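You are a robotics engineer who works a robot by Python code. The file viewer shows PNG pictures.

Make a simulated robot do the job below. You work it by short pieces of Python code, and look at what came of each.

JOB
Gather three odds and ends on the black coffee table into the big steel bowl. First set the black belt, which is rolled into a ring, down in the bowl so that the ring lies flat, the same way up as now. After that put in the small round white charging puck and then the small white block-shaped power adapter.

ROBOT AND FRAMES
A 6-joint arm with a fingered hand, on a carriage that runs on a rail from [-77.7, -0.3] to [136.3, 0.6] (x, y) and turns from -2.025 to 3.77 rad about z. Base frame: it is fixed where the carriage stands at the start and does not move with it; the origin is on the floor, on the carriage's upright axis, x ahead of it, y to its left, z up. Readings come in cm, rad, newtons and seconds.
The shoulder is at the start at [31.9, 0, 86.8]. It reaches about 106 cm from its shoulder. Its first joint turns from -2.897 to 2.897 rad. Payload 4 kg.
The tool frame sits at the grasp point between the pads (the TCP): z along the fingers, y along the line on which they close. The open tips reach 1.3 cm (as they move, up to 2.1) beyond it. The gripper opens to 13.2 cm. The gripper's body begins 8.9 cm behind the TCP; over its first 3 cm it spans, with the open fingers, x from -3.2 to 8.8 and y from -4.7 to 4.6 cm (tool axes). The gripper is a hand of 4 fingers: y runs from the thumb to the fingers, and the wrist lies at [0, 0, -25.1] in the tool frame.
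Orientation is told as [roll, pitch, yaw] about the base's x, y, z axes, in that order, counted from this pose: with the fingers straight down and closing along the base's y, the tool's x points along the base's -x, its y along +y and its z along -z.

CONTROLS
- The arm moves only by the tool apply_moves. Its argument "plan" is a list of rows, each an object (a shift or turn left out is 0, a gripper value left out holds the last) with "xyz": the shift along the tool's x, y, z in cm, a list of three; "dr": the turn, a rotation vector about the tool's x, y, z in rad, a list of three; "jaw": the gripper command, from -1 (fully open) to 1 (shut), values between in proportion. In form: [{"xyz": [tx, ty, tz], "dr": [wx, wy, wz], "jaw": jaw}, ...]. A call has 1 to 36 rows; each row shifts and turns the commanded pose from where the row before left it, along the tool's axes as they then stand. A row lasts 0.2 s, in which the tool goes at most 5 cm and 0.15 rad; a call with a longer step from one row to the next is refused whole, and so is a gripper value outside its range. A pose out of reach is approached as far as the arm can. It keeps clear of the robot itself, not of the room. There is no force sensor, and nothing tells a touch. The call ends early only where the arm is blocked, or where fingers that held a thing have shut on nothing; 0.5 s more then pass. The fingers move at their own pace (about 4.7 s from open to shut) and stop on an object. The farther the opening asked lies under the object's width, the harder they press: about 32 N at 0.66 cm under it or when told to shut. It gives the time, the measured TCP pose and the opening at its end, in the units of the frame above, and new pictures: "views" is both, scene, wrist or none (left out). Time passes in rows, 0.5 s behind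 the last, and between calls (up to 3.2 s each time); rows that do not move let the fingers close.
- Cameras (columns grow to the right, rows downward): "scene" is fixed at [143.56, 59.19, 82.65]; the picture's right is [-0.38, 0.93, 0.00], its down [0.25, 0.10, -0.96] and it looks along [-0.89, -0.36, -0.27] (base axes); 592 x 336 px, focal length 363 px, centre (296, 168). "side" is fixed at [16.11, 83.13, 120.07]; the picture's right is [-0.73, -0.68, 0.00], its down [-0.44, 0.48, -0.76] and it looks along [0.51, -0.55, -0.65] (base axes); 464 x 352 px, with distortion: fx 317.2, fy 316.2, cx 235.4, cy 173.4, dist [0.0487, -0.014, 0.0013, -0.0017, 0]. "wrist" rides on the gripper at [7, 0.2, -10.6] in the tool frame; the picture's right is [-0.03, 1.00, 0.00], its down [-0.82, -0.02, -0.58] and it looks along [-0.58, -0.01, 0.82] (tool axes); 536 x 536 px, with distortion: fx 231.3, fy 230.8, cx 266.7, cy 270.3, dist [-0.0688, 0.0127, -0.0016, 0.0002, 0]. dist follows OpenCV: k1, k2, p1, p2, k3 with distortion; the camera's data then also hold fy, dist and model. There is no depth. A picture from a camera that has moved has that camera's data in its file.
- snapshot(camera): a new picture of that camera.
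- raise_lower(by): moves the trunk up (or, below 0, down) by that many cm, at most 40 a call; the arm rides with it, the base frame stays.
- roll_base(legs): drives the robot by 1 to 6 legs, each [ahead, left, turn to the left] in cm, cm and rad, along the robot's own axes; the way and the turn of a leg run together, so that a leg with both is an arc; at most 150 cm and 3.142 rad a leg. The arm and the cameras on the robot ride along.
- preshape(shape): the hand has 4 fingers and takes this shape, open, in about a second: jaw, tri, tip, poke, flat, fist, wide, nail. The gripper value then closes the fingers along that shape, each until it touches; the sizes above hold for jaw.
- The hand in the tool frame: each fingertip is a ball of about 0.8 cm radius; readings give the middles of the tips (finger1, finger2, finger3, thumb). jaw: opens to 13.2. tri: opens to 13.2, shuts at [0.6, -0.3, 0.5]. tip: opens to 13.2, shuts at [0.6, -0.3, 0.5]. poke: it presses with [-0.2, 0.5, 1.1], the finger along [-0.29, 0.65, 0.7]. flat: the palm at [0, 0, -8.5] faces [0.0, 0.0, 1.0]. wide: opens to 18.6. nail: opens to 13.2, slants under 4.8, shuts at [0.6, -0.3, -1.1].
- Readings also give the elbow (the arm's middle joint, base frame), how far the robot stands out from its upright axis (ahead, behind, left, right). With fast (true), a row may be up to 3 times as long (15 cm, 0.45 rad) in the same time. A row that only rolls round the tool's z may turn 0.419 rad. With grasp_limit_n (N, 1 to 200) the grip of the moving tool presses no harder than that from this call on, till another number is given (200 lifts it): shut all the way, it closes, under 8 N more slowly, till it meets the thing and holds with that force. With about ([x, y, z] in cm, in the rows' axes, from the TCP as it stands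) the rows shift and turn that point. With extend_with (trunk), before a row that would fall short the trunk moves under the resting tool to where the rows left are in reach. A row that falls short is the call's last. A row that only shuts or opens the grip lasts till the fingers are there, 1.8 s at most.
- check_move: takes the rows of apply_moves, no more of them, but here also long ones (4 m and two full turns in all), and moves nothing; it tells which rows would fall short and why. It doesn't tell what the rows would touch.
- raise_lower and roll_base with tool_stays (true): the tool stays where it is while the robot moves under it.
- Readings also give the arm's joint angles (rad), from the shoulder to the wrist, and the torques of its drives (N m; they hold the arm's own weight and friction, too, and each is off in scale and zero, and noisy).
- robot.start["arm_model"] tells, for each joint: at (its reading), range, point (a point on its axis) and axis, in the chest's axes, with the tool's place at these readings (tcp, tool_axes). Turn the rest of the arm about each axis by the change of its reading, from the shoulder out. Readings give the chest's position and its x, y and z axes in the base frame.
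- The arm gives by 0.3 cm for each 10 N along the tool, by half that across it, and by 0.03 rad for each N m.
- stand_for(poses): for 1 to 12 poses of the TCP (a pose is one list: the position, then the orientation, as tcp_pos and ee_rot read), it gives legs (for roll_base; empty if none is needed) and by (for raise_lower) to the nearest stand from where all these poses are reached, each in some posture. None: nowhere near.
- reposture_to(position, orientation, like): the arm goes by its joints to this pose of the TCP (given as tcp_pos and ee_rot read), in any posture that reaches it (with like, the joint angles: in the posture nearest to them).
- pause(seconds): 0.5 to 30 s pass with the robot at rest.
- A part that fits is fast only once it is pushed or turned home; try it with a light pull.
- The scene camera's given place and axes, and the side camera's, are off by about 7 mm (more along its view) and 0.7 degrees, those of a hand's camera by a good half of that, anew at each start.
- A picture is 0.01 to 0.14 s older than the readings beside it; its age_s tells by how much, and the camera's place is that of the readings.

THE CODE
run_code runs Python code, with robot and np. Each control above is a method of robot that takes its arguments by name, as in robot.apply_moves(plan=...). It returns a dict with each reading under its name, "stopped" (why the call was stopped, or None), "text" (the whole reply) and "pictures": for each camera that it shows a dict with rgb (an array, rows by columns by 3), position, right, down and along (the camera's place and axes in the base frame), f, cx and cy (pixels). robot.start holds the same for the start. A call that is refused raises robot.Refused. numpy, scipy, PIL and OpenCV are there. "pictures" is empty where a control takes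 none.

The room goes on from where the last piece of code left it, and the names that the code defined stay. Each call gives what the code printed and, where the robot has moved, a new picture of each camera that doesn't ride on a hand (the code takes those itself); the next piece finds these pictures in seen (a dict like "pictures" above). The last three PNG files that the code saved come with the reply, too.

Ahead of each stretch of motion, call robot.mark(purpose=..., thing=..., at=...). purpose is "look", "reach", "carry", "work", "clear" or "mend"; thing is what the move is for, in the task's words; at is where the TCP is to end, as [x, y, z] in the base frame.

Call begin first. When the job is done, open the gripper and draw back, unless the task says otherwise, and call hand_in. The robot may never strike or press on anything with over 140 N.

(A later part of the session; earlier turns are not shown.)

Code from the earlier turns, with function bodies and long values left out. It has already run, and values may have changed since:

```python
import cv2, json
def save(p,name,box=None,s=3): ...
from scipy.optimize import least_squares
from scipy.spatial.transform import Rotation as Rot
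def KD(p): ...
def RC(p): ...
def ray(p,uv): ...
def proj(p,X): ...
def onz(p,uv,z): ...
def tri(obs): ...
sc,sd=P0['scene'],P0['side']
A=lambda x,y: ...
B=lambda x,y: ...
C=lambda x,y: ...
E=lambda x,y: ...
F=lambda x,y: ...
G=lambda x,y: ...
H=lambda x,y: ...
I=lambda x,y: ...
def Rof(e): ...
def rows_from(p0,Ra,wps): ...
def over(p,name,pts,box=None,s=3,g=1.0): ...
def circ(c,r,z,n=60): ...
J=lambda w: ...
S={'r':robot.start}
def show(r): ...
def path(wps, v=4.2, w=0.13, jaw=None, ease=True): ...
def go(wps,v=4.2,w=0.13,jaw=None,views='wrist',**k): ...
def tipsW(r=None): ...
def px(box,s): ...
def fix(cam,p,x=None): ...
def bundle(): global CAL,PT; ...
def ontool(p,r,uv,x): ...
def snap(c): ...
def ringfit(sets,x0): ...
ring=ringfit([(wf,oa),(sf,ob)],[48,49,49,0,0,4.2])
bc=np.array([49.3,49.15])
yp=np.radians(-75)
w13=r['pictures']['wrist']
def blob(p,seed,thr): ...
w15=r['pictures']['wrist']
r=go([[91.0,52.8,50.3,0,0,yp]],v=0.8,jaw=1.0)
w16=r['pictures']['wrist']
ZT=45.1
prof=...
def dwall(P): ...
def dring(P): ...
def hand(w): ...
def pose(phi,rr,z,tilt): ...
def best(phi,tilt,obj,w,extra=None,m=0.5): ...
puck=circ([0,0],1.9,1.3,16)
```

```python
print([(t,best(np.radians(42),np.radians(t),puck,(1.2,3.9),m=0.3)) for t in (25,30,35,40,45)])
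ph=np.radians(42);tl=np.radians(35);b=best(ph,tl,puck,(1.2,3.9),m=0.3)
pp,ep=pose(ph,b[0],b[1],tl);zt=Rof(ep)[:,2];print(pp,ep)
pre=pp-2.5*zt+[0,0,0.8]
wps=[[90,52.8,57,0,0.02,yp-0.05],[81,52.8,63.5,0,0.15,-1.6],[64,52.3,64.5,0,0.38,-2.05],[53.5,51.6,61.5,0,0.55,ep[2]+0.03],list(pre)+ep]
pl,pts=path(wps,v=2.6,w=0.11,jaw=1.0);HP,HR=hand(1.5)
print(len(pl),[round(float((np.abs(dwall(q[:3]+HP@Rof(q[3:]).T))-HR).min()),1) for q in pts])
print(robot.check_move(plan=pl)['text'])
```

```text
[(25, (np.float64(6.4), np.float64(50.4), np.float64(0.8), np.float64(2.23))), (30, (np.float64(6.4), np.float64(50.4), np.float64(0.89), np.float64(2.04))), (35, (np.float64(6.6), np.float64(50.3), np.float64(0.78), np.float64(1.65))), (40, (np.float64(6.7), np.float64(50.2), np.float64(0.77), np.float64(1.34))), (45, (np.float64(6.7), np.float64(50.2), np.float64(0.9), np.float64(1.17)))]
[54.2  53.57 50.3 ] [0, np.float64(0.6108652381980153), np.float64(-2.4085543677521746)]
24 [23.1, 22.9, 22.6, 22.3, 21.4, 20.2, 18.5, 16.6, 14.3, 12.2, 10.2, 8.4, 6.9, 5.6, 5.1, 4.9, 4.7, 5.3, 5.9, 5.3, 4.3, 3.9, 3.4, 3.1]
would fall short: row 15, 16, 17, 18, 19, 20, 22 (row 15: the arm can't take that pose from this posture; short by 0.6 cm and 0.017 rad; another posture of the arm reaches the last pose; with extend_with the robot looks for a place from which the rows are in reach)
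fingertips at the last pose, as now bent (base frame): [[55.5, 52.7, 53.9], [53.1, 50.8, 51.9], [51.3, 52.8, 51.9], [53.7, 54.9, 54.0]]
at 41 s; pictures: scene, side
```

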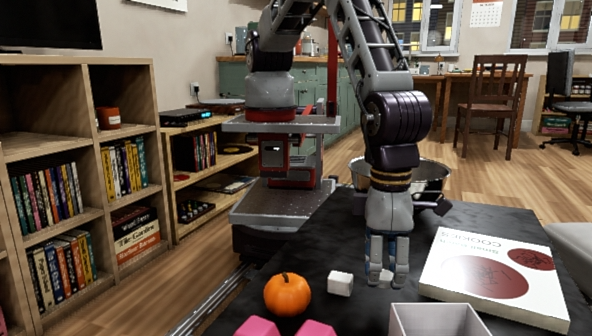

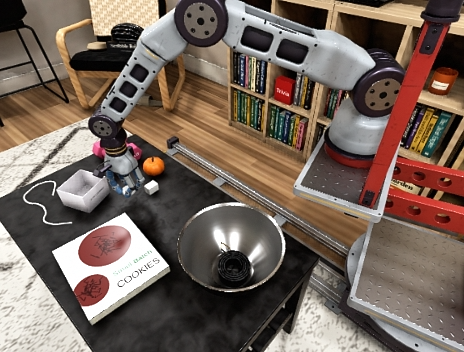

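```python
AM=robot.start['arm_model']
def fk(q,r=None):
    r=r or S['r'];p=np.array(AM['tcp'],float);R=np.array(AM['tool_axes'],float).T
    for i in range(6,-1,-1):
        Q=Rot.from_rotvec(np.array(AM['axis'][i])*(q[i]-AM['at'][i])).as_matrix();c=np.array(AM['point'][i]);p=c+Q@(p-c);R=Q@R
    Cx=np.array(r['chest axes']).T
    return np.array(r['chest position'])+Cx@p,Cx@R
def iks(pts,q=None):
    q=np.array(S['r']['joint angles'] if q is None else q,float);out=[]
    for t in pts:
        def f(x):
            p,R=fk(x);return np.r_[p-t[:3],20*Rot.from_matrix(R.T@Rof(t[3:])).as_rotvec(),1e-3*(x-q)]
        q=least_squares(f,q).x;out.append(q)
    return np.array(out)
print(fk(S['r']['joint angles'])[0]);print(iks(pts)[10:])
for ph_,t_ in((55,35),(60,35),(65,35),(50,28)):
    p_,e_=pose(np.radians(ph_),6.6,50.4,np.radians(t_));z_=Rof(e_)[:,2]
    wps=[[90,52.8,57,0,0.03,yp-0.03],[81,53,63.5,0,0.2,-1.5],[64,53,64.5,0,0.7*e_[1],e_[2]+.25],[52.8,52.5,61.5,0,0.93*e_[1],e_[2]+0.03],list(p_-2.5*z_+[0,0,.8])+e_,list(p_)+e_]
    pl,pts=path(wps,v=2.6,w=0.11,jaw=1.0);Q=iks(pts);print(ph_,t_,Q.min(0),Q.max(0),robot.check_move(plan=pl)['text'][:150])
```

```text
[90.85 52.83 50.4 ]
[[-0.61  0.62  0.    1.99  0.35  0.34  0.76]
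 [-0.65  0.59  0.    2.07  0.42  0.25  0.78]
 [-0.7   0.56  0.    2.15  0.52  0.17  0.79]
 [-0.75  0.53  0.    2.22  0.73  0.08  0.69]
 [-0.81  0.51  0.    2.28 -0.35 -0.03  1.9 ]
 [-0.89  0.5  -0.    2.34  0.42 -0.12  1.26]
 [-0.97  0.5   0.    2.39  0.59 -0.21  1.24]
 [-1.06  0.51  0.    2.43  0.71 -0.31  1.28]
 [-1.16  0.54  0.    2.45  0.81 -0.41  1.35]
 [-1.22  0.62  0.    2.46  0.81 -0.52  1.48]
 [-1.24  0.7   0.    2.44  0.76 -0.59  1.57]
 [-1.25  0.78  0.    2.42  0.72 -0.64  1.64]
 [-1.26  0.83  0.    2.4   0.7  -0.67  1.67]
 [-1.26  0.86  0.    2.39  0.7  -0.69  1.69]]
55 35 [-1.21  0.5  -0.    1.33 -0.    0.1  -1.69] [-0.46  1.1   0.    2.49  3.62  0.75  0.46] would fall short: row 16, 17, 18, 19, 20, 22 (row 16: joint 4 at its end (1 is at the shoulder); short by 1.0 cm and 0.035 rad; another posture of the
60 35 [-1.19  0.5  -0.    1.33 -0.    0.13 -1.63] [-0.46  1.1   0.    2.5   3.5   0.76  0.47] would fall short: row 17, 18, 19, 20, 21, 23 (row 17: joint 4 at its end (1 is at the shoulder); short by 1.8 cm and 0.052 rad; another posture of the
65 35 [-1.16  0.51 -0.    1.33 -0.    0.17 -1.6 ] [-0.46  1.1   0.    2.51  3.39  0.77  0.47] would fall short: row 18, 19, 20, 21, 23 (row 18: joint 4 at its end (1 is at the shoulder); short by 2.7 cm and 0.07 rad; another posture of the arm 
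50 28 [-1.18  0.5  -0.    1.33 -0.   -0.54  0.45] [-0.46  1.1   0.    2.42  0.85  0.73  1.63] every row is in reach
fingertips at the last pose, as now bent (base frame): [[55.9, 54.7, 50.9], [53.7, 52.3, 49.3], [51.7, 54.0, 49.3], [53.9, 56.6,
at 41 s; pictures: scene, side
```

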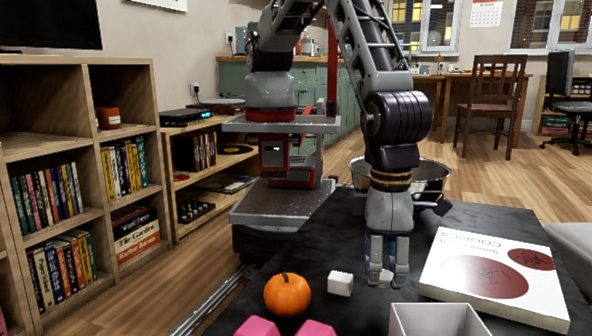

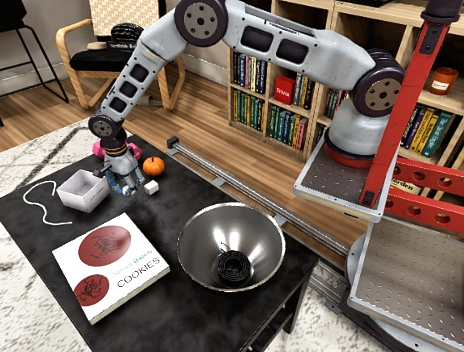

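```python
def pose(phi,rr,z,tilt):
    u=np.array([np.cos(phi),np.sin(phi)]);return np.r_[bc+rr*u,z],[0,-float(tilt),float(phi)]
for ph_ in (-78,-85,-92):
    print(ph_,[(t,np.array(best(np.radians(ph_),np.radians(t),puck,(1.2,3.9),m=0.3))) for t in (25,30,35,40)])
ph=np.radians(-85);tl=np.radians(33);b=best(ph,tl,puck,(1.2,3.9),m=0.3)
pp,ep=pose(ph,b[0],b[1],tl);zt=Rof(ep)[:,2];print(b,pp,ep,zt)
pre=pp-2.2*zt+[0,0,0.8]
wps=[[90,52.6,57,0,-0.02,yp],[81,51.5,63.5,0,-0.12,-1.35],[63,48,64,0,-0.3,-1.42],[51.8,46,61,0,-0.48,ep[2]],list(pre)+ep]
pl,pts=path(wps,v=2.7,w=0.11,jaw=1.0);HP,HR=hand(1.5)
print(len(pl),[round(float((np.abs(dwall(q[:3]+HP@Rof(q[3:]).T))-HR).min()),1) for q in pts])
Q=iks(pts);print(Q.min(0),Q.max(0));print(robot.check_move(plan=pl)['text'])
```

```text
-78 [(25, array([ 6.4 , 50.6 ,  0.91,  2.38])), (30, array([ 6.6 , 50.6 ,  0.85,  2.06])), (35, array([ 6.7 , 50.7 ,  0.91,  1.88])), (40, array([ 6.9 , 50.6 ,  0.8 ,  1.49]))]
-85 [(25, array([ 6.4 , 50.4 ,  0.8 ,  2.23])), (30, array([ 6.4 , 50.3 ,  0.84,  1.97])), (35, array([ 6.5 , 50.2 ,  0.81,  1.65])), (40, array([ 6.7 , 50.3 ,  0.82,  1.41]))]
-92 [(25, array([ 6.4 , 50.6 ,  0.91,  2.38])), (30, array([ 6.5 , 50.4 ,  0.81,  1.98])), (35, array([ 6.6 , 50.3 ,  0.78,  1.65])), (40, array([ 6.7 , 50.3 ,  0.82,  1.41]))]
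(np.float64(6.5), np.float64(50.3), np.float64(0.82), np.float64(1.79)) [49.87 42.67 50.3 ] [0, -0.5759586531581288, -1.4835298641951802] [ 0.05 -0.54 -0.84]
24 [23.1, 22.9, 22.5, 22.1, 21.0, 19.6, 17.9, 15.9, 13.6, 11.4, 9.4, 7.7, 6.1, 5.0, 4.7, 4.5, 4.4, 5.1, 5.9, 5.6, 4.7, 4.0, 3.3, 2.9]
[-1.15  0.65 -0.    1.33 -0.22  0.71  0.47] [-0.47  1.1   0.    1.99 -0.01  0.9   1.48]
every row is in reach
fingertips at the last pose, as now bent (base frame): [[51.2, 45.4, 51.6], [51.3, 42.4, 53.6], [48.7, 42.2, 53.6], [48.4, 45.3, 51.5]]
at 41 s; pictures: scene, side
```

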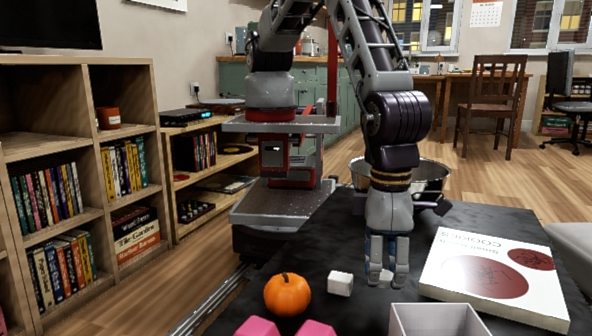

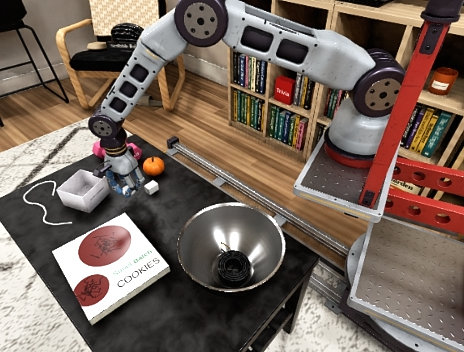

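```python
robot.mark(purpose='carry',thing='small round white charging puck',at=[float(v) for v in pp])
r=go(wps,v=2.7,w=0.11,jaw=1.0);w17=r['pictures']['wrist']
def ringpts(n=30):
    X=circ(ring[:2],ring[5],ring[2],n);X[:,2]-=(X[:,:2]-ring[:2])@ring[3:5];return X
over(fix('w',w17),'a.png',np.r_[ringpts(),circ(bc,13.05,57.3)],None,2,0.7)
over(fix('sd',snap('side')),'b.png',np.r_[circ(bc,13.05,57.3),tipsW()],(165,170,305,300),7,0.7)
```

```text
stopped None t 46.7 tcp [49.65, 44.04, 52.96] rot [-0.006, -0.571, -1.482] w 1.7 tip
 tips [[1.81, 1.66, 0.41], [-1.8, 1.39, 0.27], [-1.86, -1.27, 0.3], [2.02, -1.22, 0.45]] 
 q [-1.152, 0.918, 0.0, 1.957, -0.173, 0.831, 1.478] tq [0.05, -23.24, -0.84, -3.4, -0.03, 0.55, -0.11] chest [40.66, 8.26, 86.76]
at 47 s; pictures: scene, side, a.png, b.png
```

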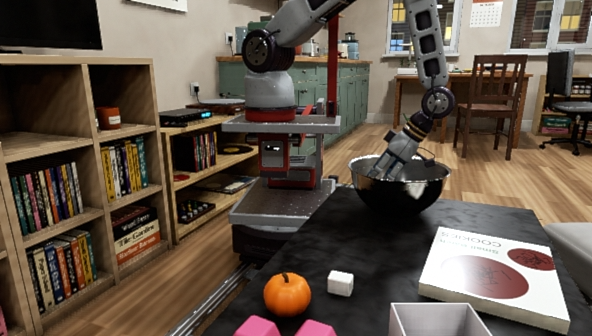

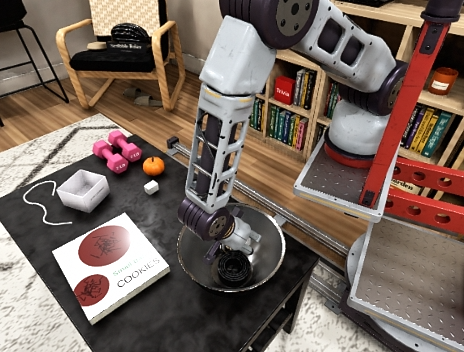

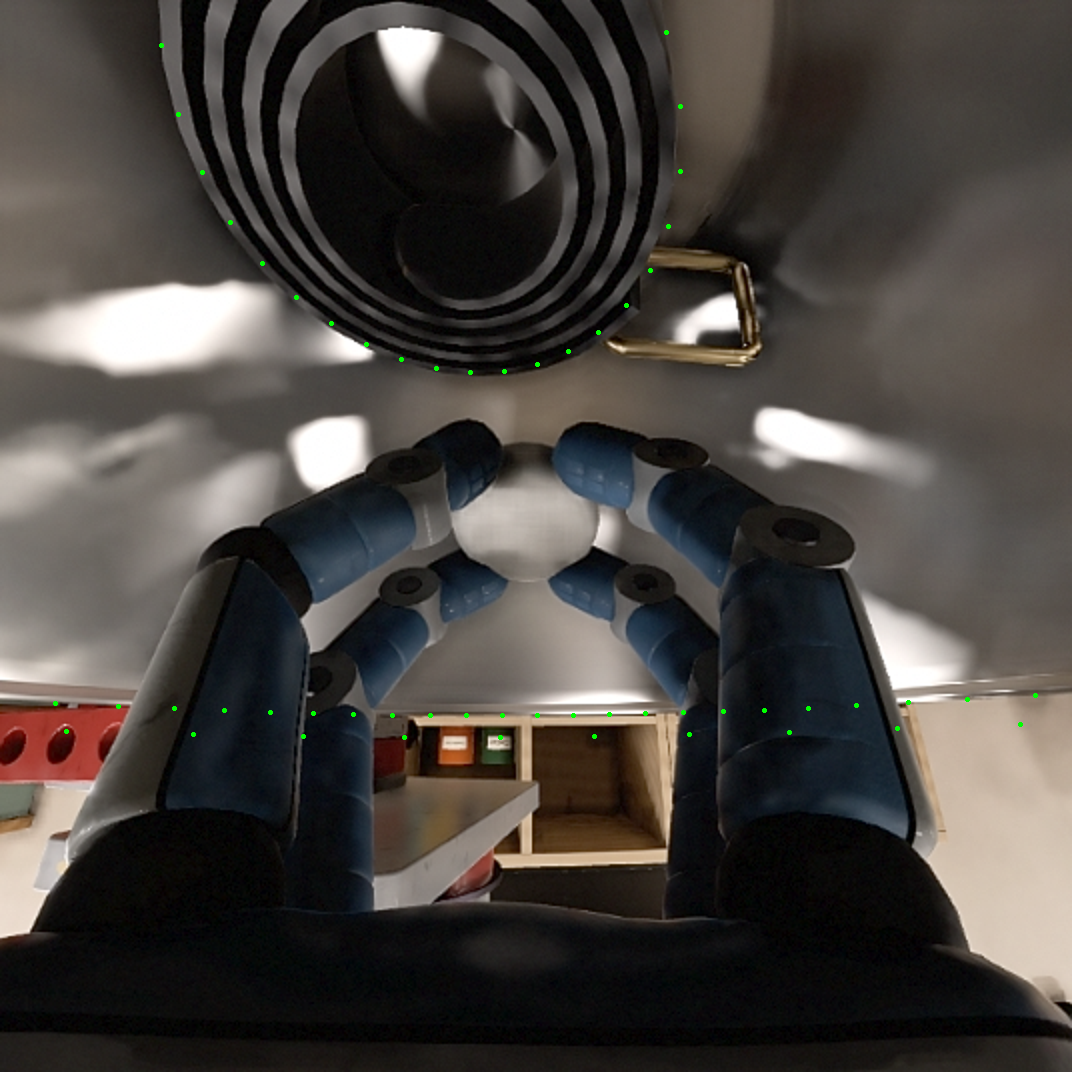

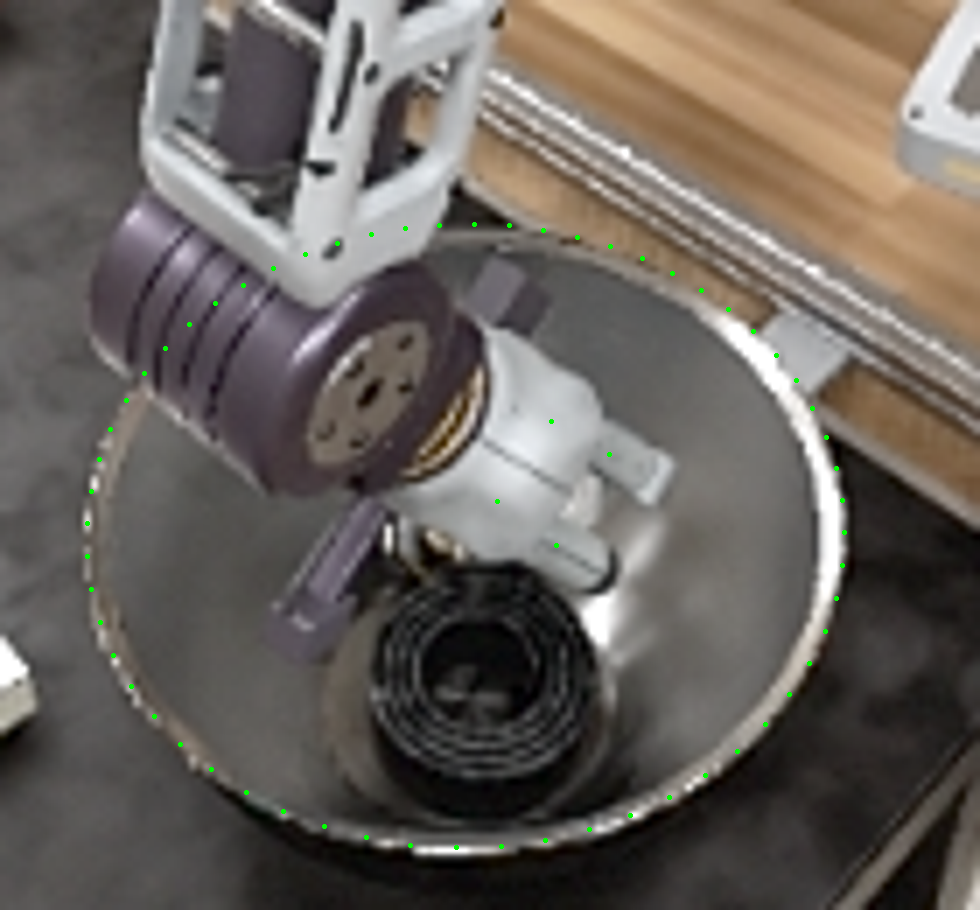

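```python
r=go([list(pp+[0.03,0,-0.15])+ep],v=1.0,jaw=1.0);w18=r['pictures']['wrist']
robot.mark(purpose='clear',thing='small round white charging puck',at=[52,46.5,61])
r=robot.apply_moves(plan=[{'jaw':J(4.1)}],views='wrist');show(r);w19=r['pictures']['wrist']
over(fix('w',w19),'a.png',np.r_[ringpts()],None,2,0.7)
over(fix('sd',snap('side')),'b.png',np.r_[circ(bc,13.05,57.3),ringpts()],(165,170,305,300),7,0.7)
```

```text
stopped None t 48.4 tcp [50.0, 42.74, 50.14] rot [0.007, -0.575, -1.487] w 1.7 tip
 tips [[1.81, 1.66, 0.41], [-1.8, 1.39, 0.27], [-1.86, -1.27, 0.3], [2.02, -1.22, 0.45]] 
 q [-1.147, 0.974, 0.0, 1.969, -0.202, 0.768, 1.51] tq [0.3, -23.74, -0.93, -2.31, -0.15, 0.58, -0.08] chest [40.66, 8.26, 86.76]
stopped None t 50.0 tcp [50.0, 42.73, 50.14] rot [0.007, -0.575, -1.487] w 4.17 tip
 tips [[1.79, 2.81, 0.5], [-1.75, 2.83, 0.5], [-1.76, -2.85, 0.48], [1.82, -2.76, 0.52]] 
 q [-1.147, 0.974, 0.0, 1.97, -0.202, 0.768, 1.51] tq [0.2, -23.83, -0.94, -2.82, -0.11, 0.56, -0.09] chest [40.65, 8.26, 86.76]
at 50 s; pictures: scene, side, a.png, b.png
```

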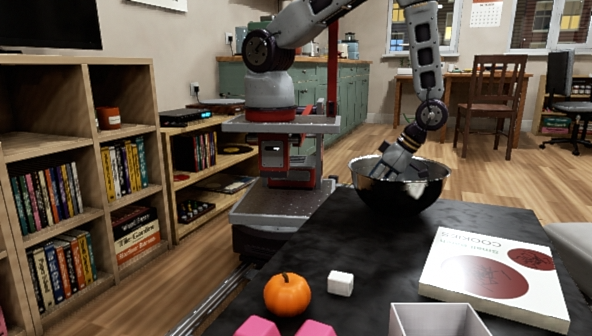

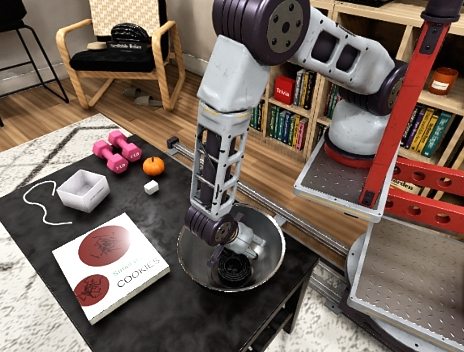

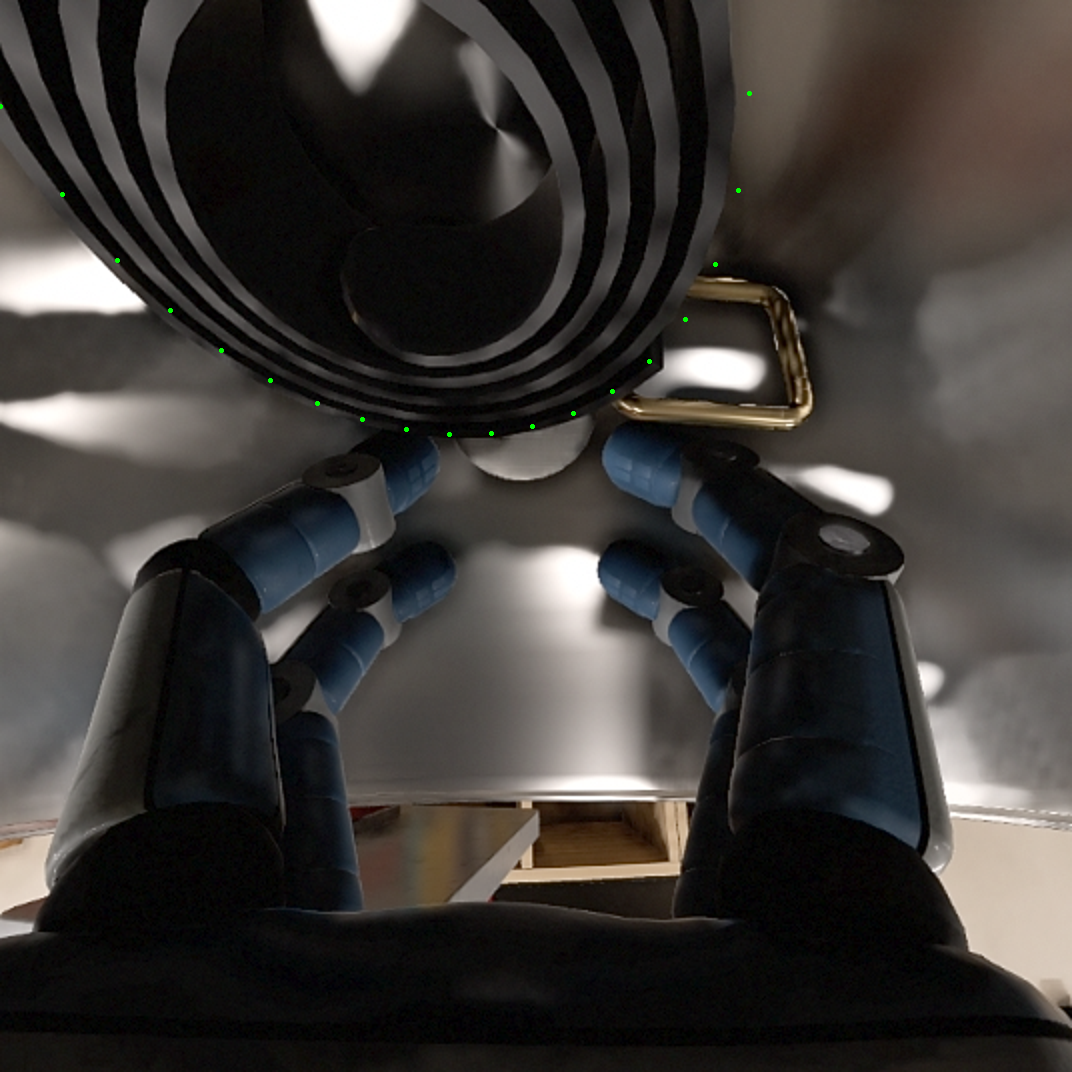

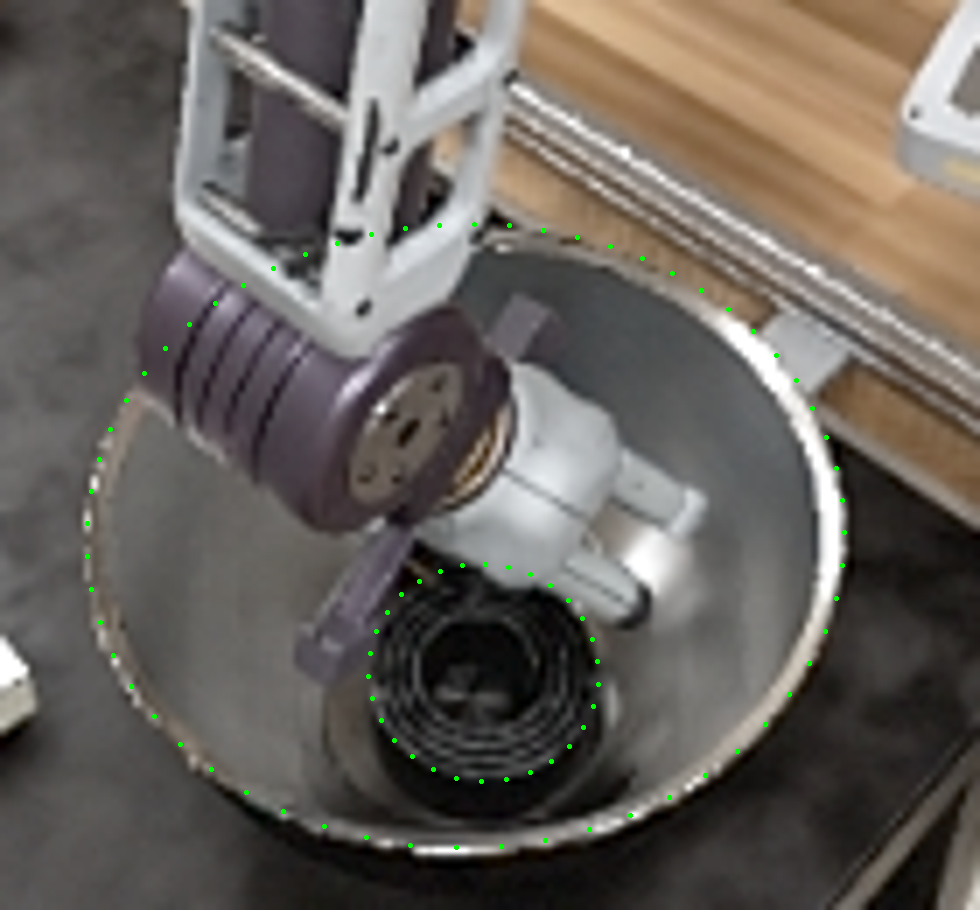

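```python
gc=px((205,160),7)
top=[]
for a,b_,c_ in [((178,255),(457,115),(320,952)),((236,142),(517,163),(120,920)),((543,195),(405,243),(156,690)),((482,325),(345,197),(364,740))]:
    t=tri([(fix('sc',sc),G(*a)),(fix('sd',sd),F(*b_)),(fix('w',w13),gc(*c_))]);print(t);top.append(t[0])
top=np.array(top);ac=top.mean(0);L=(top[2]+top[3]-top[0]-top[1])/2;Wd=(top[0]+top[3]-top[1]-top[2])/2
print(ac,L,Wd,np.degrees(np.arctan2(L[1],L[0])),np.degrees(np.arctan2(Wd[1],Wd[0])))
def boxpts(c,h):
    g_=np.array([[x,y,z] for x in(-1,0,1) for y in(-1,0,1) for z in(-1,0,1)]);return c+g_*h
def best2(phi,e,c,h,w,m=0.25):
    Hs=[hand(x) for x in w];HP=np.vstack([q[0] for q in Hs]);HR=np.concatenate([q[1] for q in Hs]);obj=boxpts(np.array(c),np.array(h));R=Rof(e);res=None
    for rr in np.arange(4.6,7.6,.1):
        for z in np.arange(47,53,.1):
            p=np.r_[bc+rr*np.array([np.cos(phi),np.sin(phi)]),z]-R@c;X=p+HP@R.T;O=p+obj@R.T
            if (np.abs(dwall(X))-HR).min()>m and dwall(X[:-1]).min()>0 and (dring(X)-HR).min()>m and dwall(O).min()>.2 and dring(O).min()>.25:
                if res is None or z<res[1]+1e-6:res=np.array((rr,z,dwall(O).min()))
                break
    return res
d=np.radians
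for ph_ in (25,40,55):
    print(ph_)
    print(' radial closing',[(t,best2(d(ph_),[d(t),0,d(ph_-90)],[0,0,1.0],[1.9,1.35,1.35],(2.5,3.6))) for t in(-10,0,10,20)])
    print(' front pair, camera out, across long',[(t,best2(d(ph_),[0,d(t),d(ph_-180)],[1.8,0,1.0],[1.35,1.9,1.35],(0.5,4.8))) for t in(-10,-5,0)])
    print(' 4 tips, camera out',[(t,best2(d(ph_),[0,d(t),d(ph_-180)],[0,0,1.0],[1.9,1.35,1.35],(2.5,3.8))) for t in(0,10,25)])
print('-140',[(t,best2(d(-140),[0,-d(t),d(-140)],[c0,0,1.0],[1.9,1.35,1.35],(2.5,3.8))) for t in(30,40) for c0 in (0,1.8)])
```

```text
(array([91.37, 43.66, 47.88]), [0.09, 0.1, 0.17])
(array([88.57, 43.59, 47.83]), [0.1, 0.0, 0.1])
(array([88.4 , 47.51, 47.78]), [0.18, 0.14, 0.17])
(array([91.17, 47.45, 47.71]), [0.11, 0.14, 0.09])
[89.88 45.55 47.8 ] [-0.19  3.86 -0.11] [ 2.78  0.   -0.01] 92.79521317761561 0.0696798812408554
25
 radial closing [(-10, array([ 4.6 , 51.7 ,  2.92])), (0, array([ 5.3 , 49.9 ,  1.16])), (10, array([ 6.1 , 50.2 ,  0.82])), (20, array([ 6.8 , 50.3 ,  0.44]))]
 front pair, camera out, across long [(-10, array([ 6.7 , 49.9 ,  0.21])), (-5, array([ 6.9 , 50.2 ,  0.24])), (0, array([ 7.2 , 50.5 ,  0.21]))]
 4 tips, camera out [(0, array([ 6.  , 49.7 ,  0.23])), (10, array([ 6.3 , 49.9 ,  0.23])), (25, array([ 6.9 , 50.3 ,  0.21]))]
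40
 radial closing [(-10, array([ 4.6 , 51.7 ,  2.92])), (0, array([ 5.3 , 49.9 ,  1.16])), (10, array([ 6.1 , 50.1 ,  0.76])), (20, array([ 6.8, 50.4,  0.5]))]
 front pair, camera out, across long [(-10, array([ 6.1 , 49.3 ,  0.21])), (-5, array([ 6.3 , 49.6 ,  0.26])), (0, array([ 6.1 , 49.9 ,  0.61]))]
 4 tips, camera out [(0, array([ 5.9 , 49.6 ,  0.24])), (10, array([ 6.2 , 49.8 ,  0.23])), (25, array([ 6.5 , 49.8 ,  0.25]))]
55
 radial closing [(-10, array([ 4.6 , 51.7 ,  2.92])), (0, array([ 5.4 , 50.5 ,  1.51])), (10, array([ 6.1 , 50.1 ,  0.76])), (20, array([ 6.8, 50.4,  0.5]))]
 front pair, camera out, across long [(-10, array([ 6.1 , 49.3 ,  0.21])), (-5, array([ 6.3 , 49.6 ,  0.26])), (0, array([ 6.6 , 49.9 ,  0.25]))]
 4 tips, camera out [(0, array([ 6.2 , 49.9 ,  0.22])), (10, array([ 6.2 , 49.8 ,  0.23])), (25, array([ 6.7 , 50.1 ,  0.26]))]
-140 [(30, array([ 7.  , 50.3 ,  0.22])), (30, array([ 6.3 , 50.1 ,  0.67])), (40, array([ 7.3 , 50.4 ,  0.22])), (40, array([ 6.7 , 49.5 ,  0.24]))]
at 50 s; pictures: none, as the robot has not moved
```

```python
def show(r):
    r=dict(r);e=list(r['ee_rot'])
    if e[2]>2.5:e[2]-=2*np.pi
    r['ee_rot']=e;S['r']=r
    print('stopped',r['stopped'],'t',r['t'],'tcp',r['tcp_pos'],'rot',r['ee_rot'],'w',r['grip_width'],r['shape'])
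    print(' tips',r['fingertips'],'\n q',r['joint angles'],'tq',r['joint torques'])
ya=float(d(-178.5));ga_=np.r_[ac[:2],47.35]-1.8*Rof([0,0,ya])[:,0];print(ga_)
robot.mark(purpose='clear',thing='small round white charging puck',at=[50.6,45.6,58])
r=go([list(pre)+ep,[50.6,45.6,58,0,-0.47,-1.55]],v=2.6,jaw=J(4.1));w20=r['pictures']['wrist']
robot.mark(purpose='reach',thing='small white block-shaped power adapter',at=[float(v) for v in ga_])
wps=[[54.5,46,62.5,0,-0.36,-1.72],[66,46,64,0,-0.18,-2.25],[81,45.7,61.5,0,-0.03,-2.88],[ga_[0],ga_[1],54,0,0,ya]]
pl,pts=path(wps,v=4,w=0.14);HP,HR=hand(5.6);cl=[round(float((np.abs(dwall(q[:3]+HP@Rof(q[3:]).T))-HR).min()),1) for q in pts];print(cl)
if min(cl)>2.5:
    r=go(wps,v=4,w=0.14,jaw=J(5.6));w21=r['pictures']['wrist']
    over(fix('w',w21),'b.png',np.r_[top,tipsW()],None,2,0.9)
over(fix('w',w20),'a.png',np.r_[ringpts()],None,1.6,0.7)
over(fix('sd',snap('side')),'c.png',np.r_[circ(bc,13.05,57.3),ringpts()],(165,170,305,300),7,0.7)
```

```text
[88.08 45.51 47.35]
stopped None t 51.6 tcp [50.51, 45.46, 58.16] rot [0.0, -0.473, -1.548] w 4.17 tip
 tips [[1.79, 2.81, 0.5], [-1.75, 2.83, 0.5], [-1.76, -2.85, 0.48], [1.88, -2.77, 0.5]] 
 q [-1.114, 0.778, 0.0, 2.004, -0.133, 0.827, 1.466] tq [0.27, -21.98, -1.03, -4.41, -0.13, 0.55, -0.11]
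[3.8, 4.3, 3.7, 4.1, 5.1, 4.8, 5.6, 6.4, 8.3, 11.0, 14.2, 17.6, 20.1, 21.7, 22.5]
stopped None t 55.1 tcp [88.06, 45.6, 53.96] rot [-0.003, -0.004, -3.115] w 5.61 tip
 tips [[1.79, 3.56, 0.47], [-1.78, 3.6, 0.49], [-1.78, -3.54, 0.54], [1.87, -3.56, 0.46]] 
 q [-0.401, 0.939, 0.0, 1.635, 0.009, 0.567, 2.203] tq [0.28, -26.52, -0.86, -5.78, -0.14, -0.07, -0.07]
at 55 s; pictures: scene, side, b.png, a.png, c.png
```

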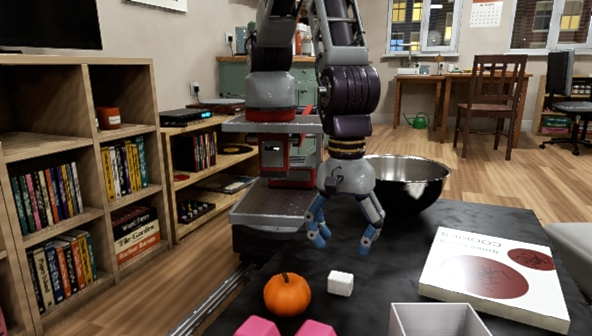

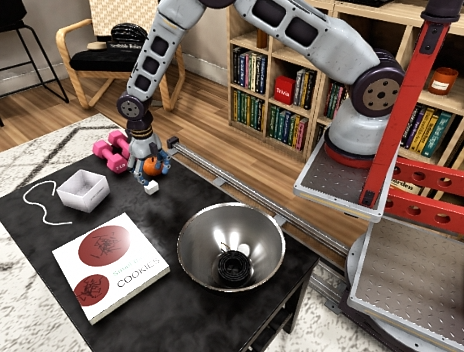

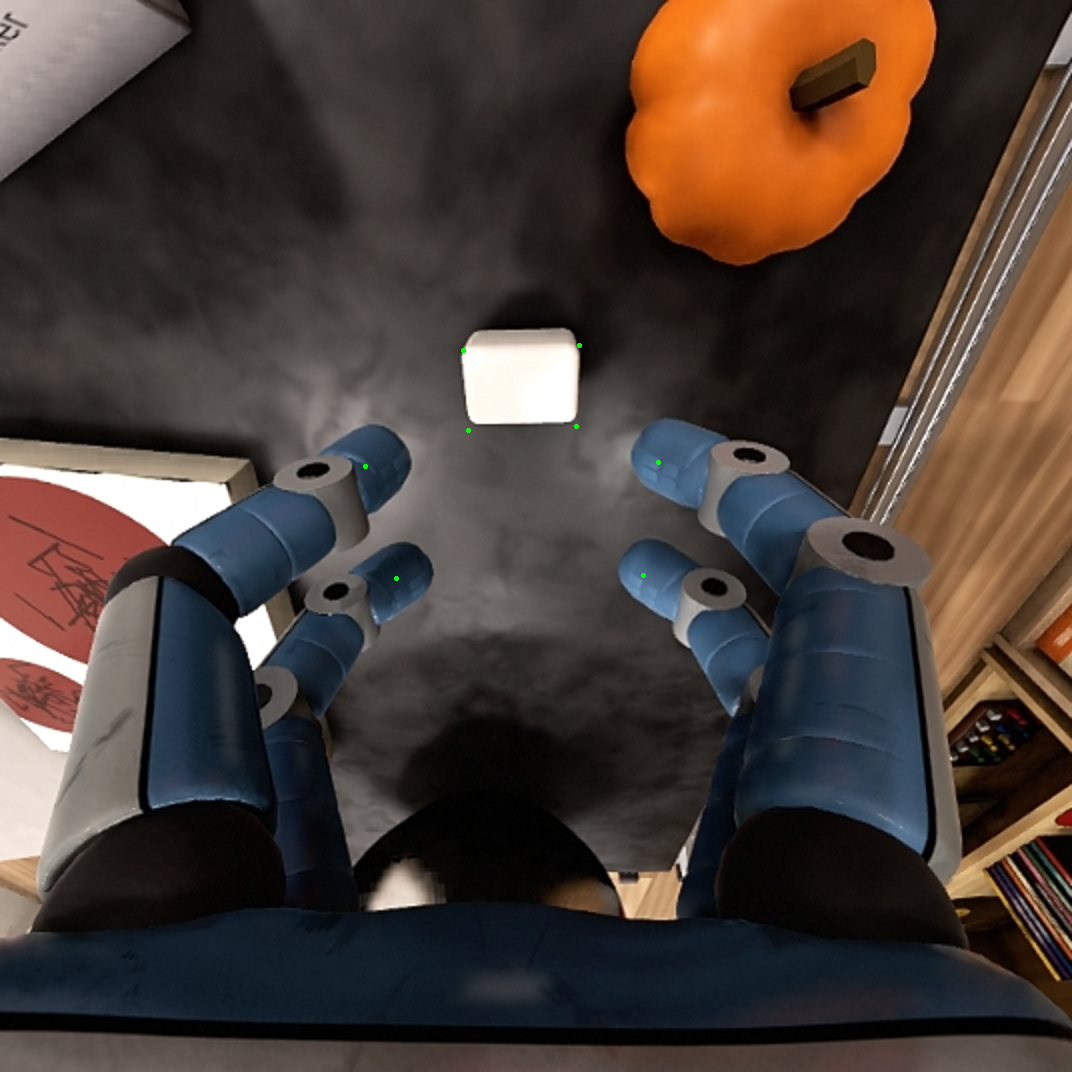

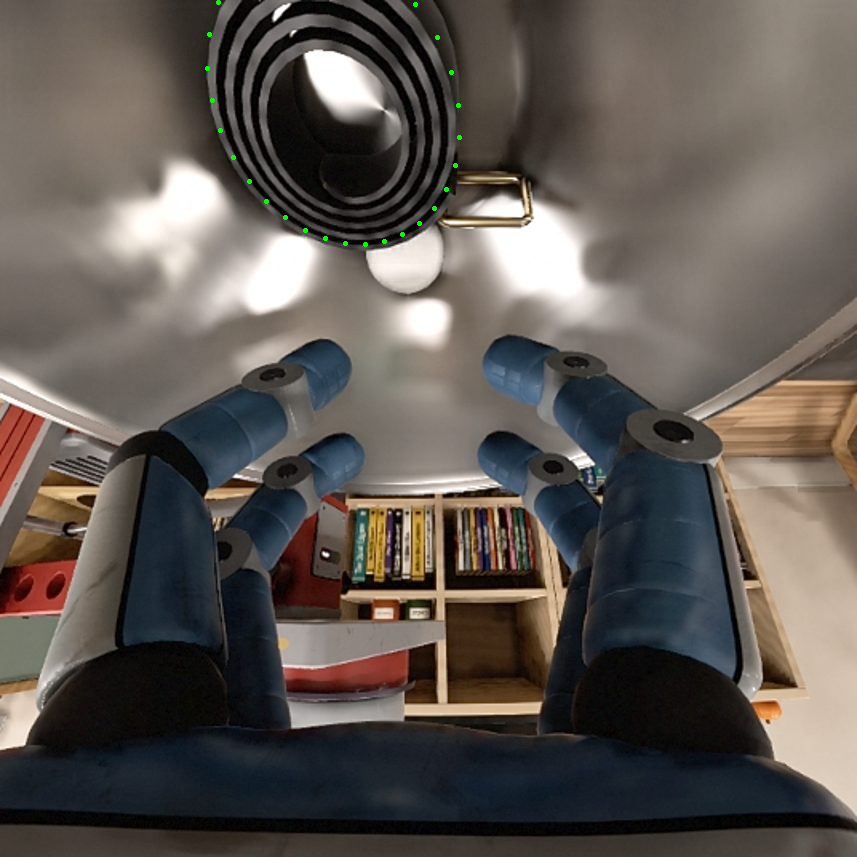

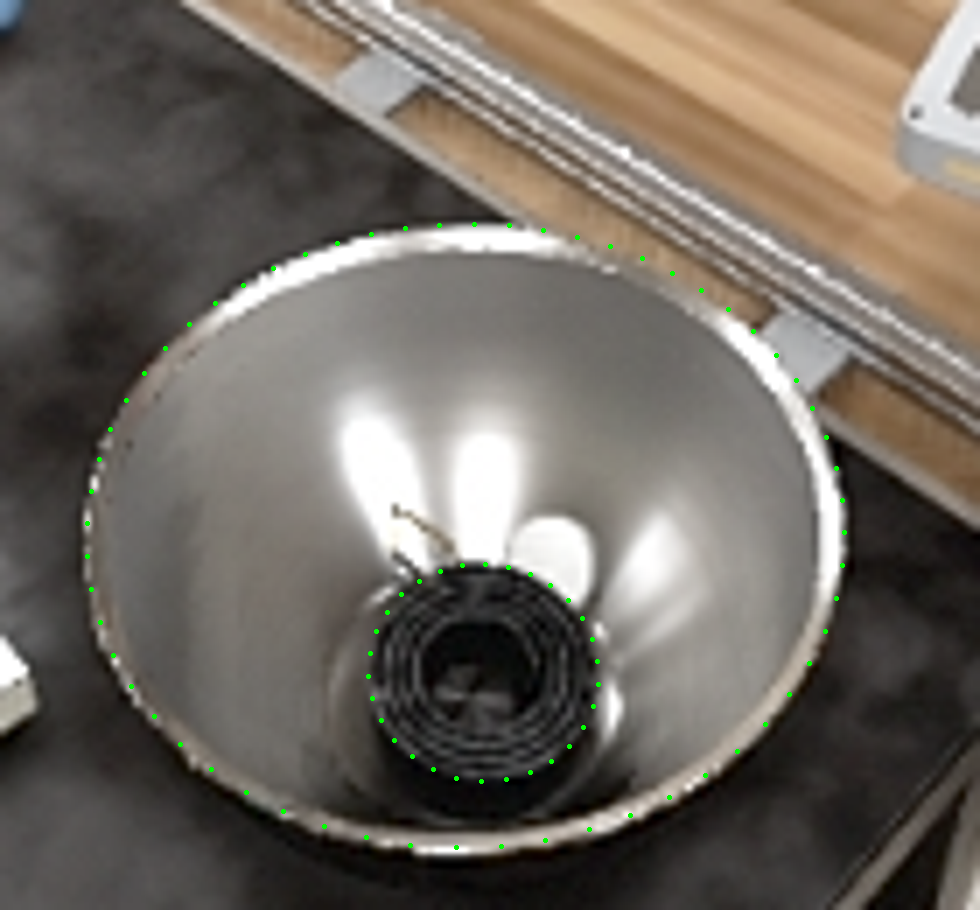

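```python
ga_=np.array([88.15,45.55,47.3])
r=go([list(ga_)+[0,0,ya]],v=1.8,jaw=J(5.2))
r=robot.apply_moves(plan=[{'jaw':1.0}]*4,views='wrist');show(r);w22=r['pictures']['wrist'];r22=S['r']
over(fix('w',w22),'a.png',np.r_[top],(100,160,440,380),3.5,0.9)
over(fix('sc',snap('scene')),'b.png',tipsW(),(290,230,390,315),9,0.7)
```

```text
stopped None t 56.6 tcp [88.23, 45.4, 47.2] rot [0.005, -0.001, -3.123] w 5.19 tip
 tips [[1.8, 3.38, 0.56], [-1.77, 3.38, 0.49], [-1.78, -3.32, 0.46], [1.89, -3.45, 0.51]] 
 q [-0.403, 1.072, 0.0, 1.581, -0.009, 0.492, 2.225] tq [0.43, -28.16, -1.02, -5.36, -0.12, -0.16, -0.06]
stopped None t 59.6 tcp [88.23, 45.39, 47.23] rot [0.005, -0.001, -3.123] w 2.41 tip
 tips [[1.73, 2.44, 0.42], [-1.81, 0.28, 0.4], [-1.77, -0.56, 0.39], [1.9, -2.55, 0.4]] 
 q [-0.403, 1.072, 0.0, 1.581, -0.009, 0.492, 2.225] tq [0.26, -27.96, -0.95, -5.62, -0.1, -0.08, -0.08]
at 60 s; pictures: scene, side, a.png, b.png
```

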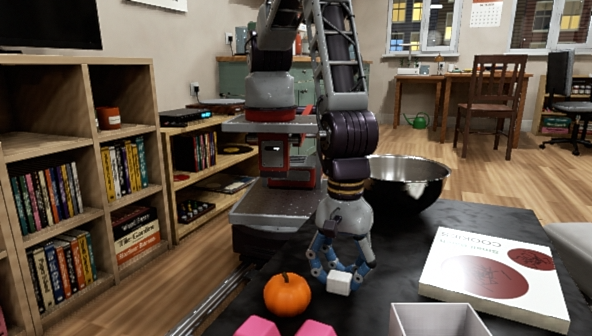

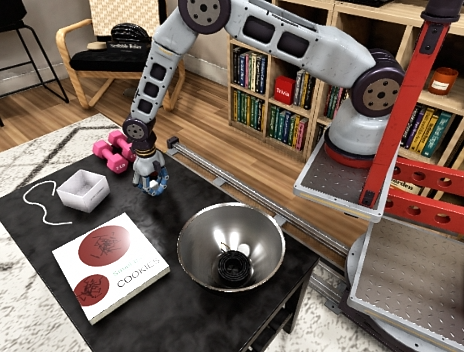

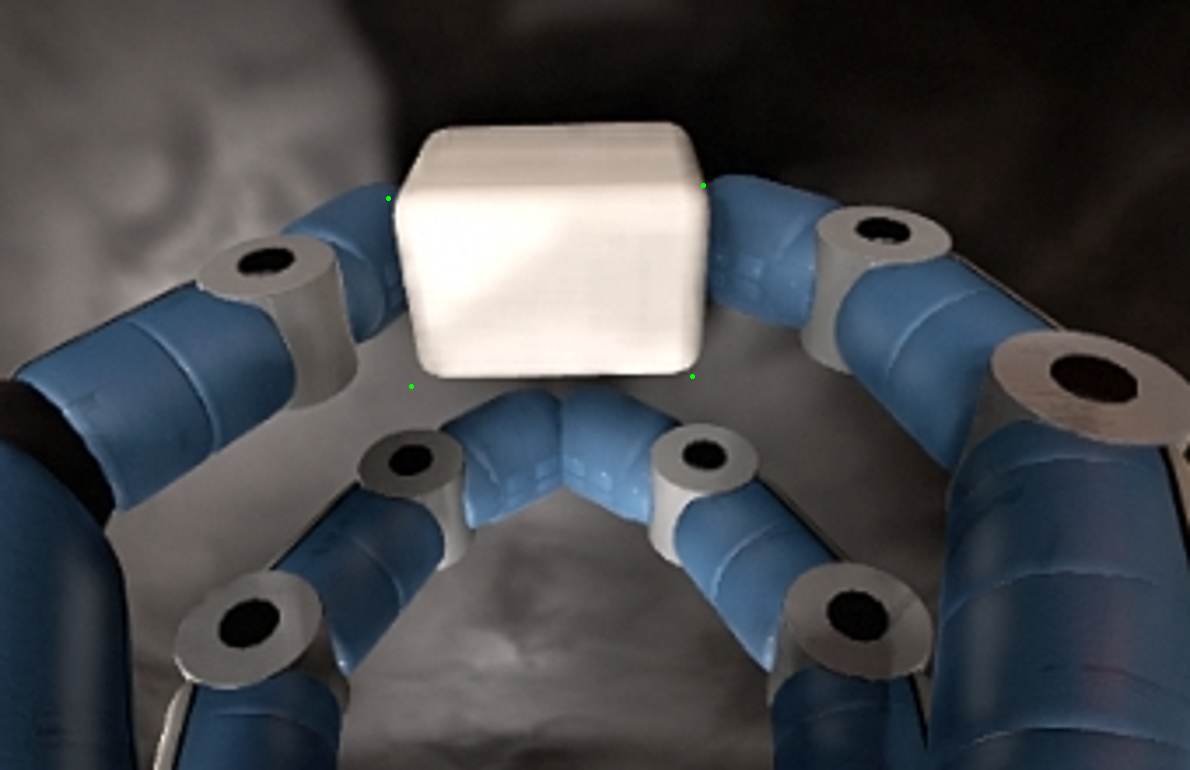

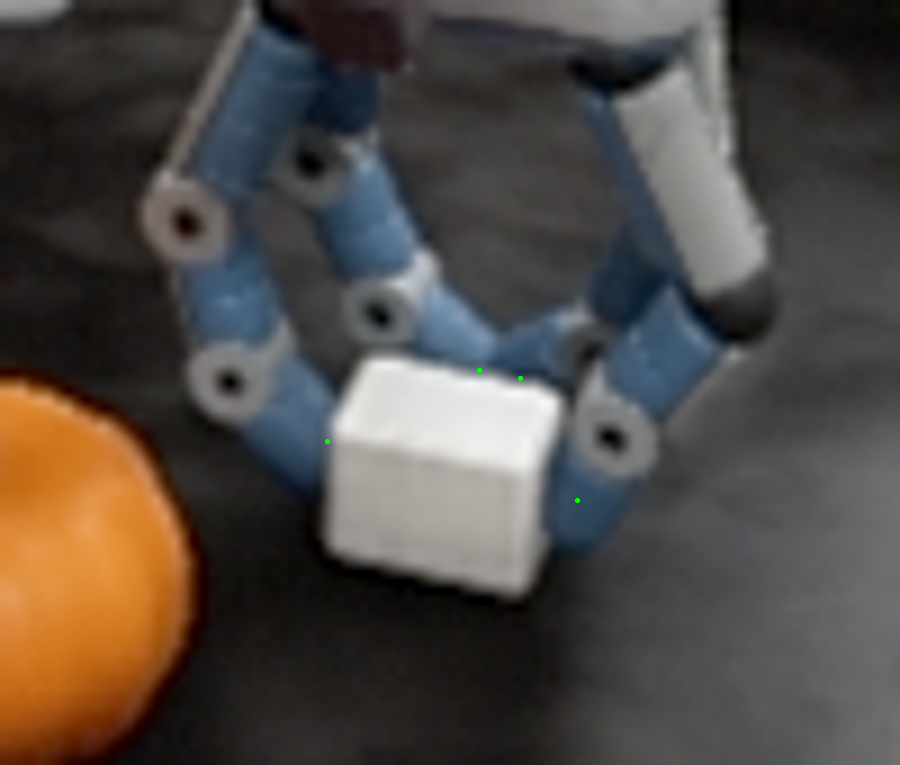

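```python
ph=d(45);ea=[0,float(d(-6)),float(d(45-180))];cA=np.array([1.8,0,0.8])
b=best2(ph,ea,cA,[1.35,1.9,1.35],(0.5,4.8));print(b)
pa=np.r_[bc+b[0]*np.array([np.cos(ph),np.sin(ph)]),b[1]]-Rof(ea)@cA;print(pa)
robot.mark(purpose='carry',thing='small white block-shaped power adapter',at=[float(v) for v in pa])
r=go([[88.15,45.5,50.5,0,0,ya]],v=0.8,jaw=1.0);w23=r['pictures']['wrist']
same=np.abs(cv2.GaussianBlur(w23['rgb'],(5,5),0)[215:262,222:296].astype(float).mean());print(same)
if r['stopped'] is None and r['fingertips'][0][1]-r['fingertips'][3][1]>4.7 and same>120:
    wps=[[87.5,45.7,57,0,0,ya+0.03],[79,47.3,63.5,0,0,-2.92],[63,50.3,64,0,-0.04,-2.6],[53,51.7,60.5,0,-0.08,ea[2]-0.03],list(pa+[-0.15,-0.15,3])+ea]
    pl,pts=path(wps,v=2.7,w=0.11);HP,HR=hand(3.5);cl=[round(float((np.abs(dwall(q[:3]+HP@Rof(q[3:]).T))-HR).min()),1) for q in pts];print(cl)
    if min(cl)>1.5:
        r=go(wps,v=2.7,w=0.11,jaw=1.0);w24=r['pictures']['wrist']
        over(fix('w',w24),'b.png',np.r_[ringpts()],None,2,0.7)
        over(fix('sd',snap('side')),'c.png',np.r_[circ(bc,13.05,57.3),ringpts()],(165,170,305,300),7,0.7)
over(w23,'a.png',[],(100,160,440,380),2.5,0.9)
```

```text
[ 6.1  49.7   0.47]
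[52.41 52.26 50.68]
stopped None t 61.3 tcp [88.13, 45.32, 50.34] rot [0.001, 0.006, -3.115] w 2.41 tip
 tips [[1.73, 2.44, 0.42], [-1.81, 0.28, 0.4], [-1.77, -0.56, 0.39], [1.9, -2.55, 0.4]] 
 q [-0.407, 1.005, 0.0, 1.618, -0.014, 0.513, 2.224] tq [0.44, -27.21, -0.86, -6.22, -0.06, -0.01, -0.08]
234.7603986965689
[22.1, 22.3, 22.1, 21.6, 20.2, 18.4, 16.5, 14.2, 11.9, 9.7, 7.7, 6.1, 5.4, 5.3, 5.0, 4.5, 4.2, 4.6, 4.0, 3.4, 2.9, 2.7]
stopped None t 66.2 tcp [52.39, 52.05, 53.75] rot [-0.006, -0.105, -2.351] w 2.41 tip
 tips [[1.73, 2.44, 0.42], [-1.81, 0.28, 0.4], [-1.77, -0.56, 0.39], [1.9, -2.55, 0.4]] 
 q [-1.021, 0.792, 0.0, 2.061, 0.147, 0.382, 1.923] tq [0.34, -22.74, -0.91, -4.15, 0.01, 0.0, -0.13]
at 66 s; pictures: scene, side, b.png, c.png, a.png
```

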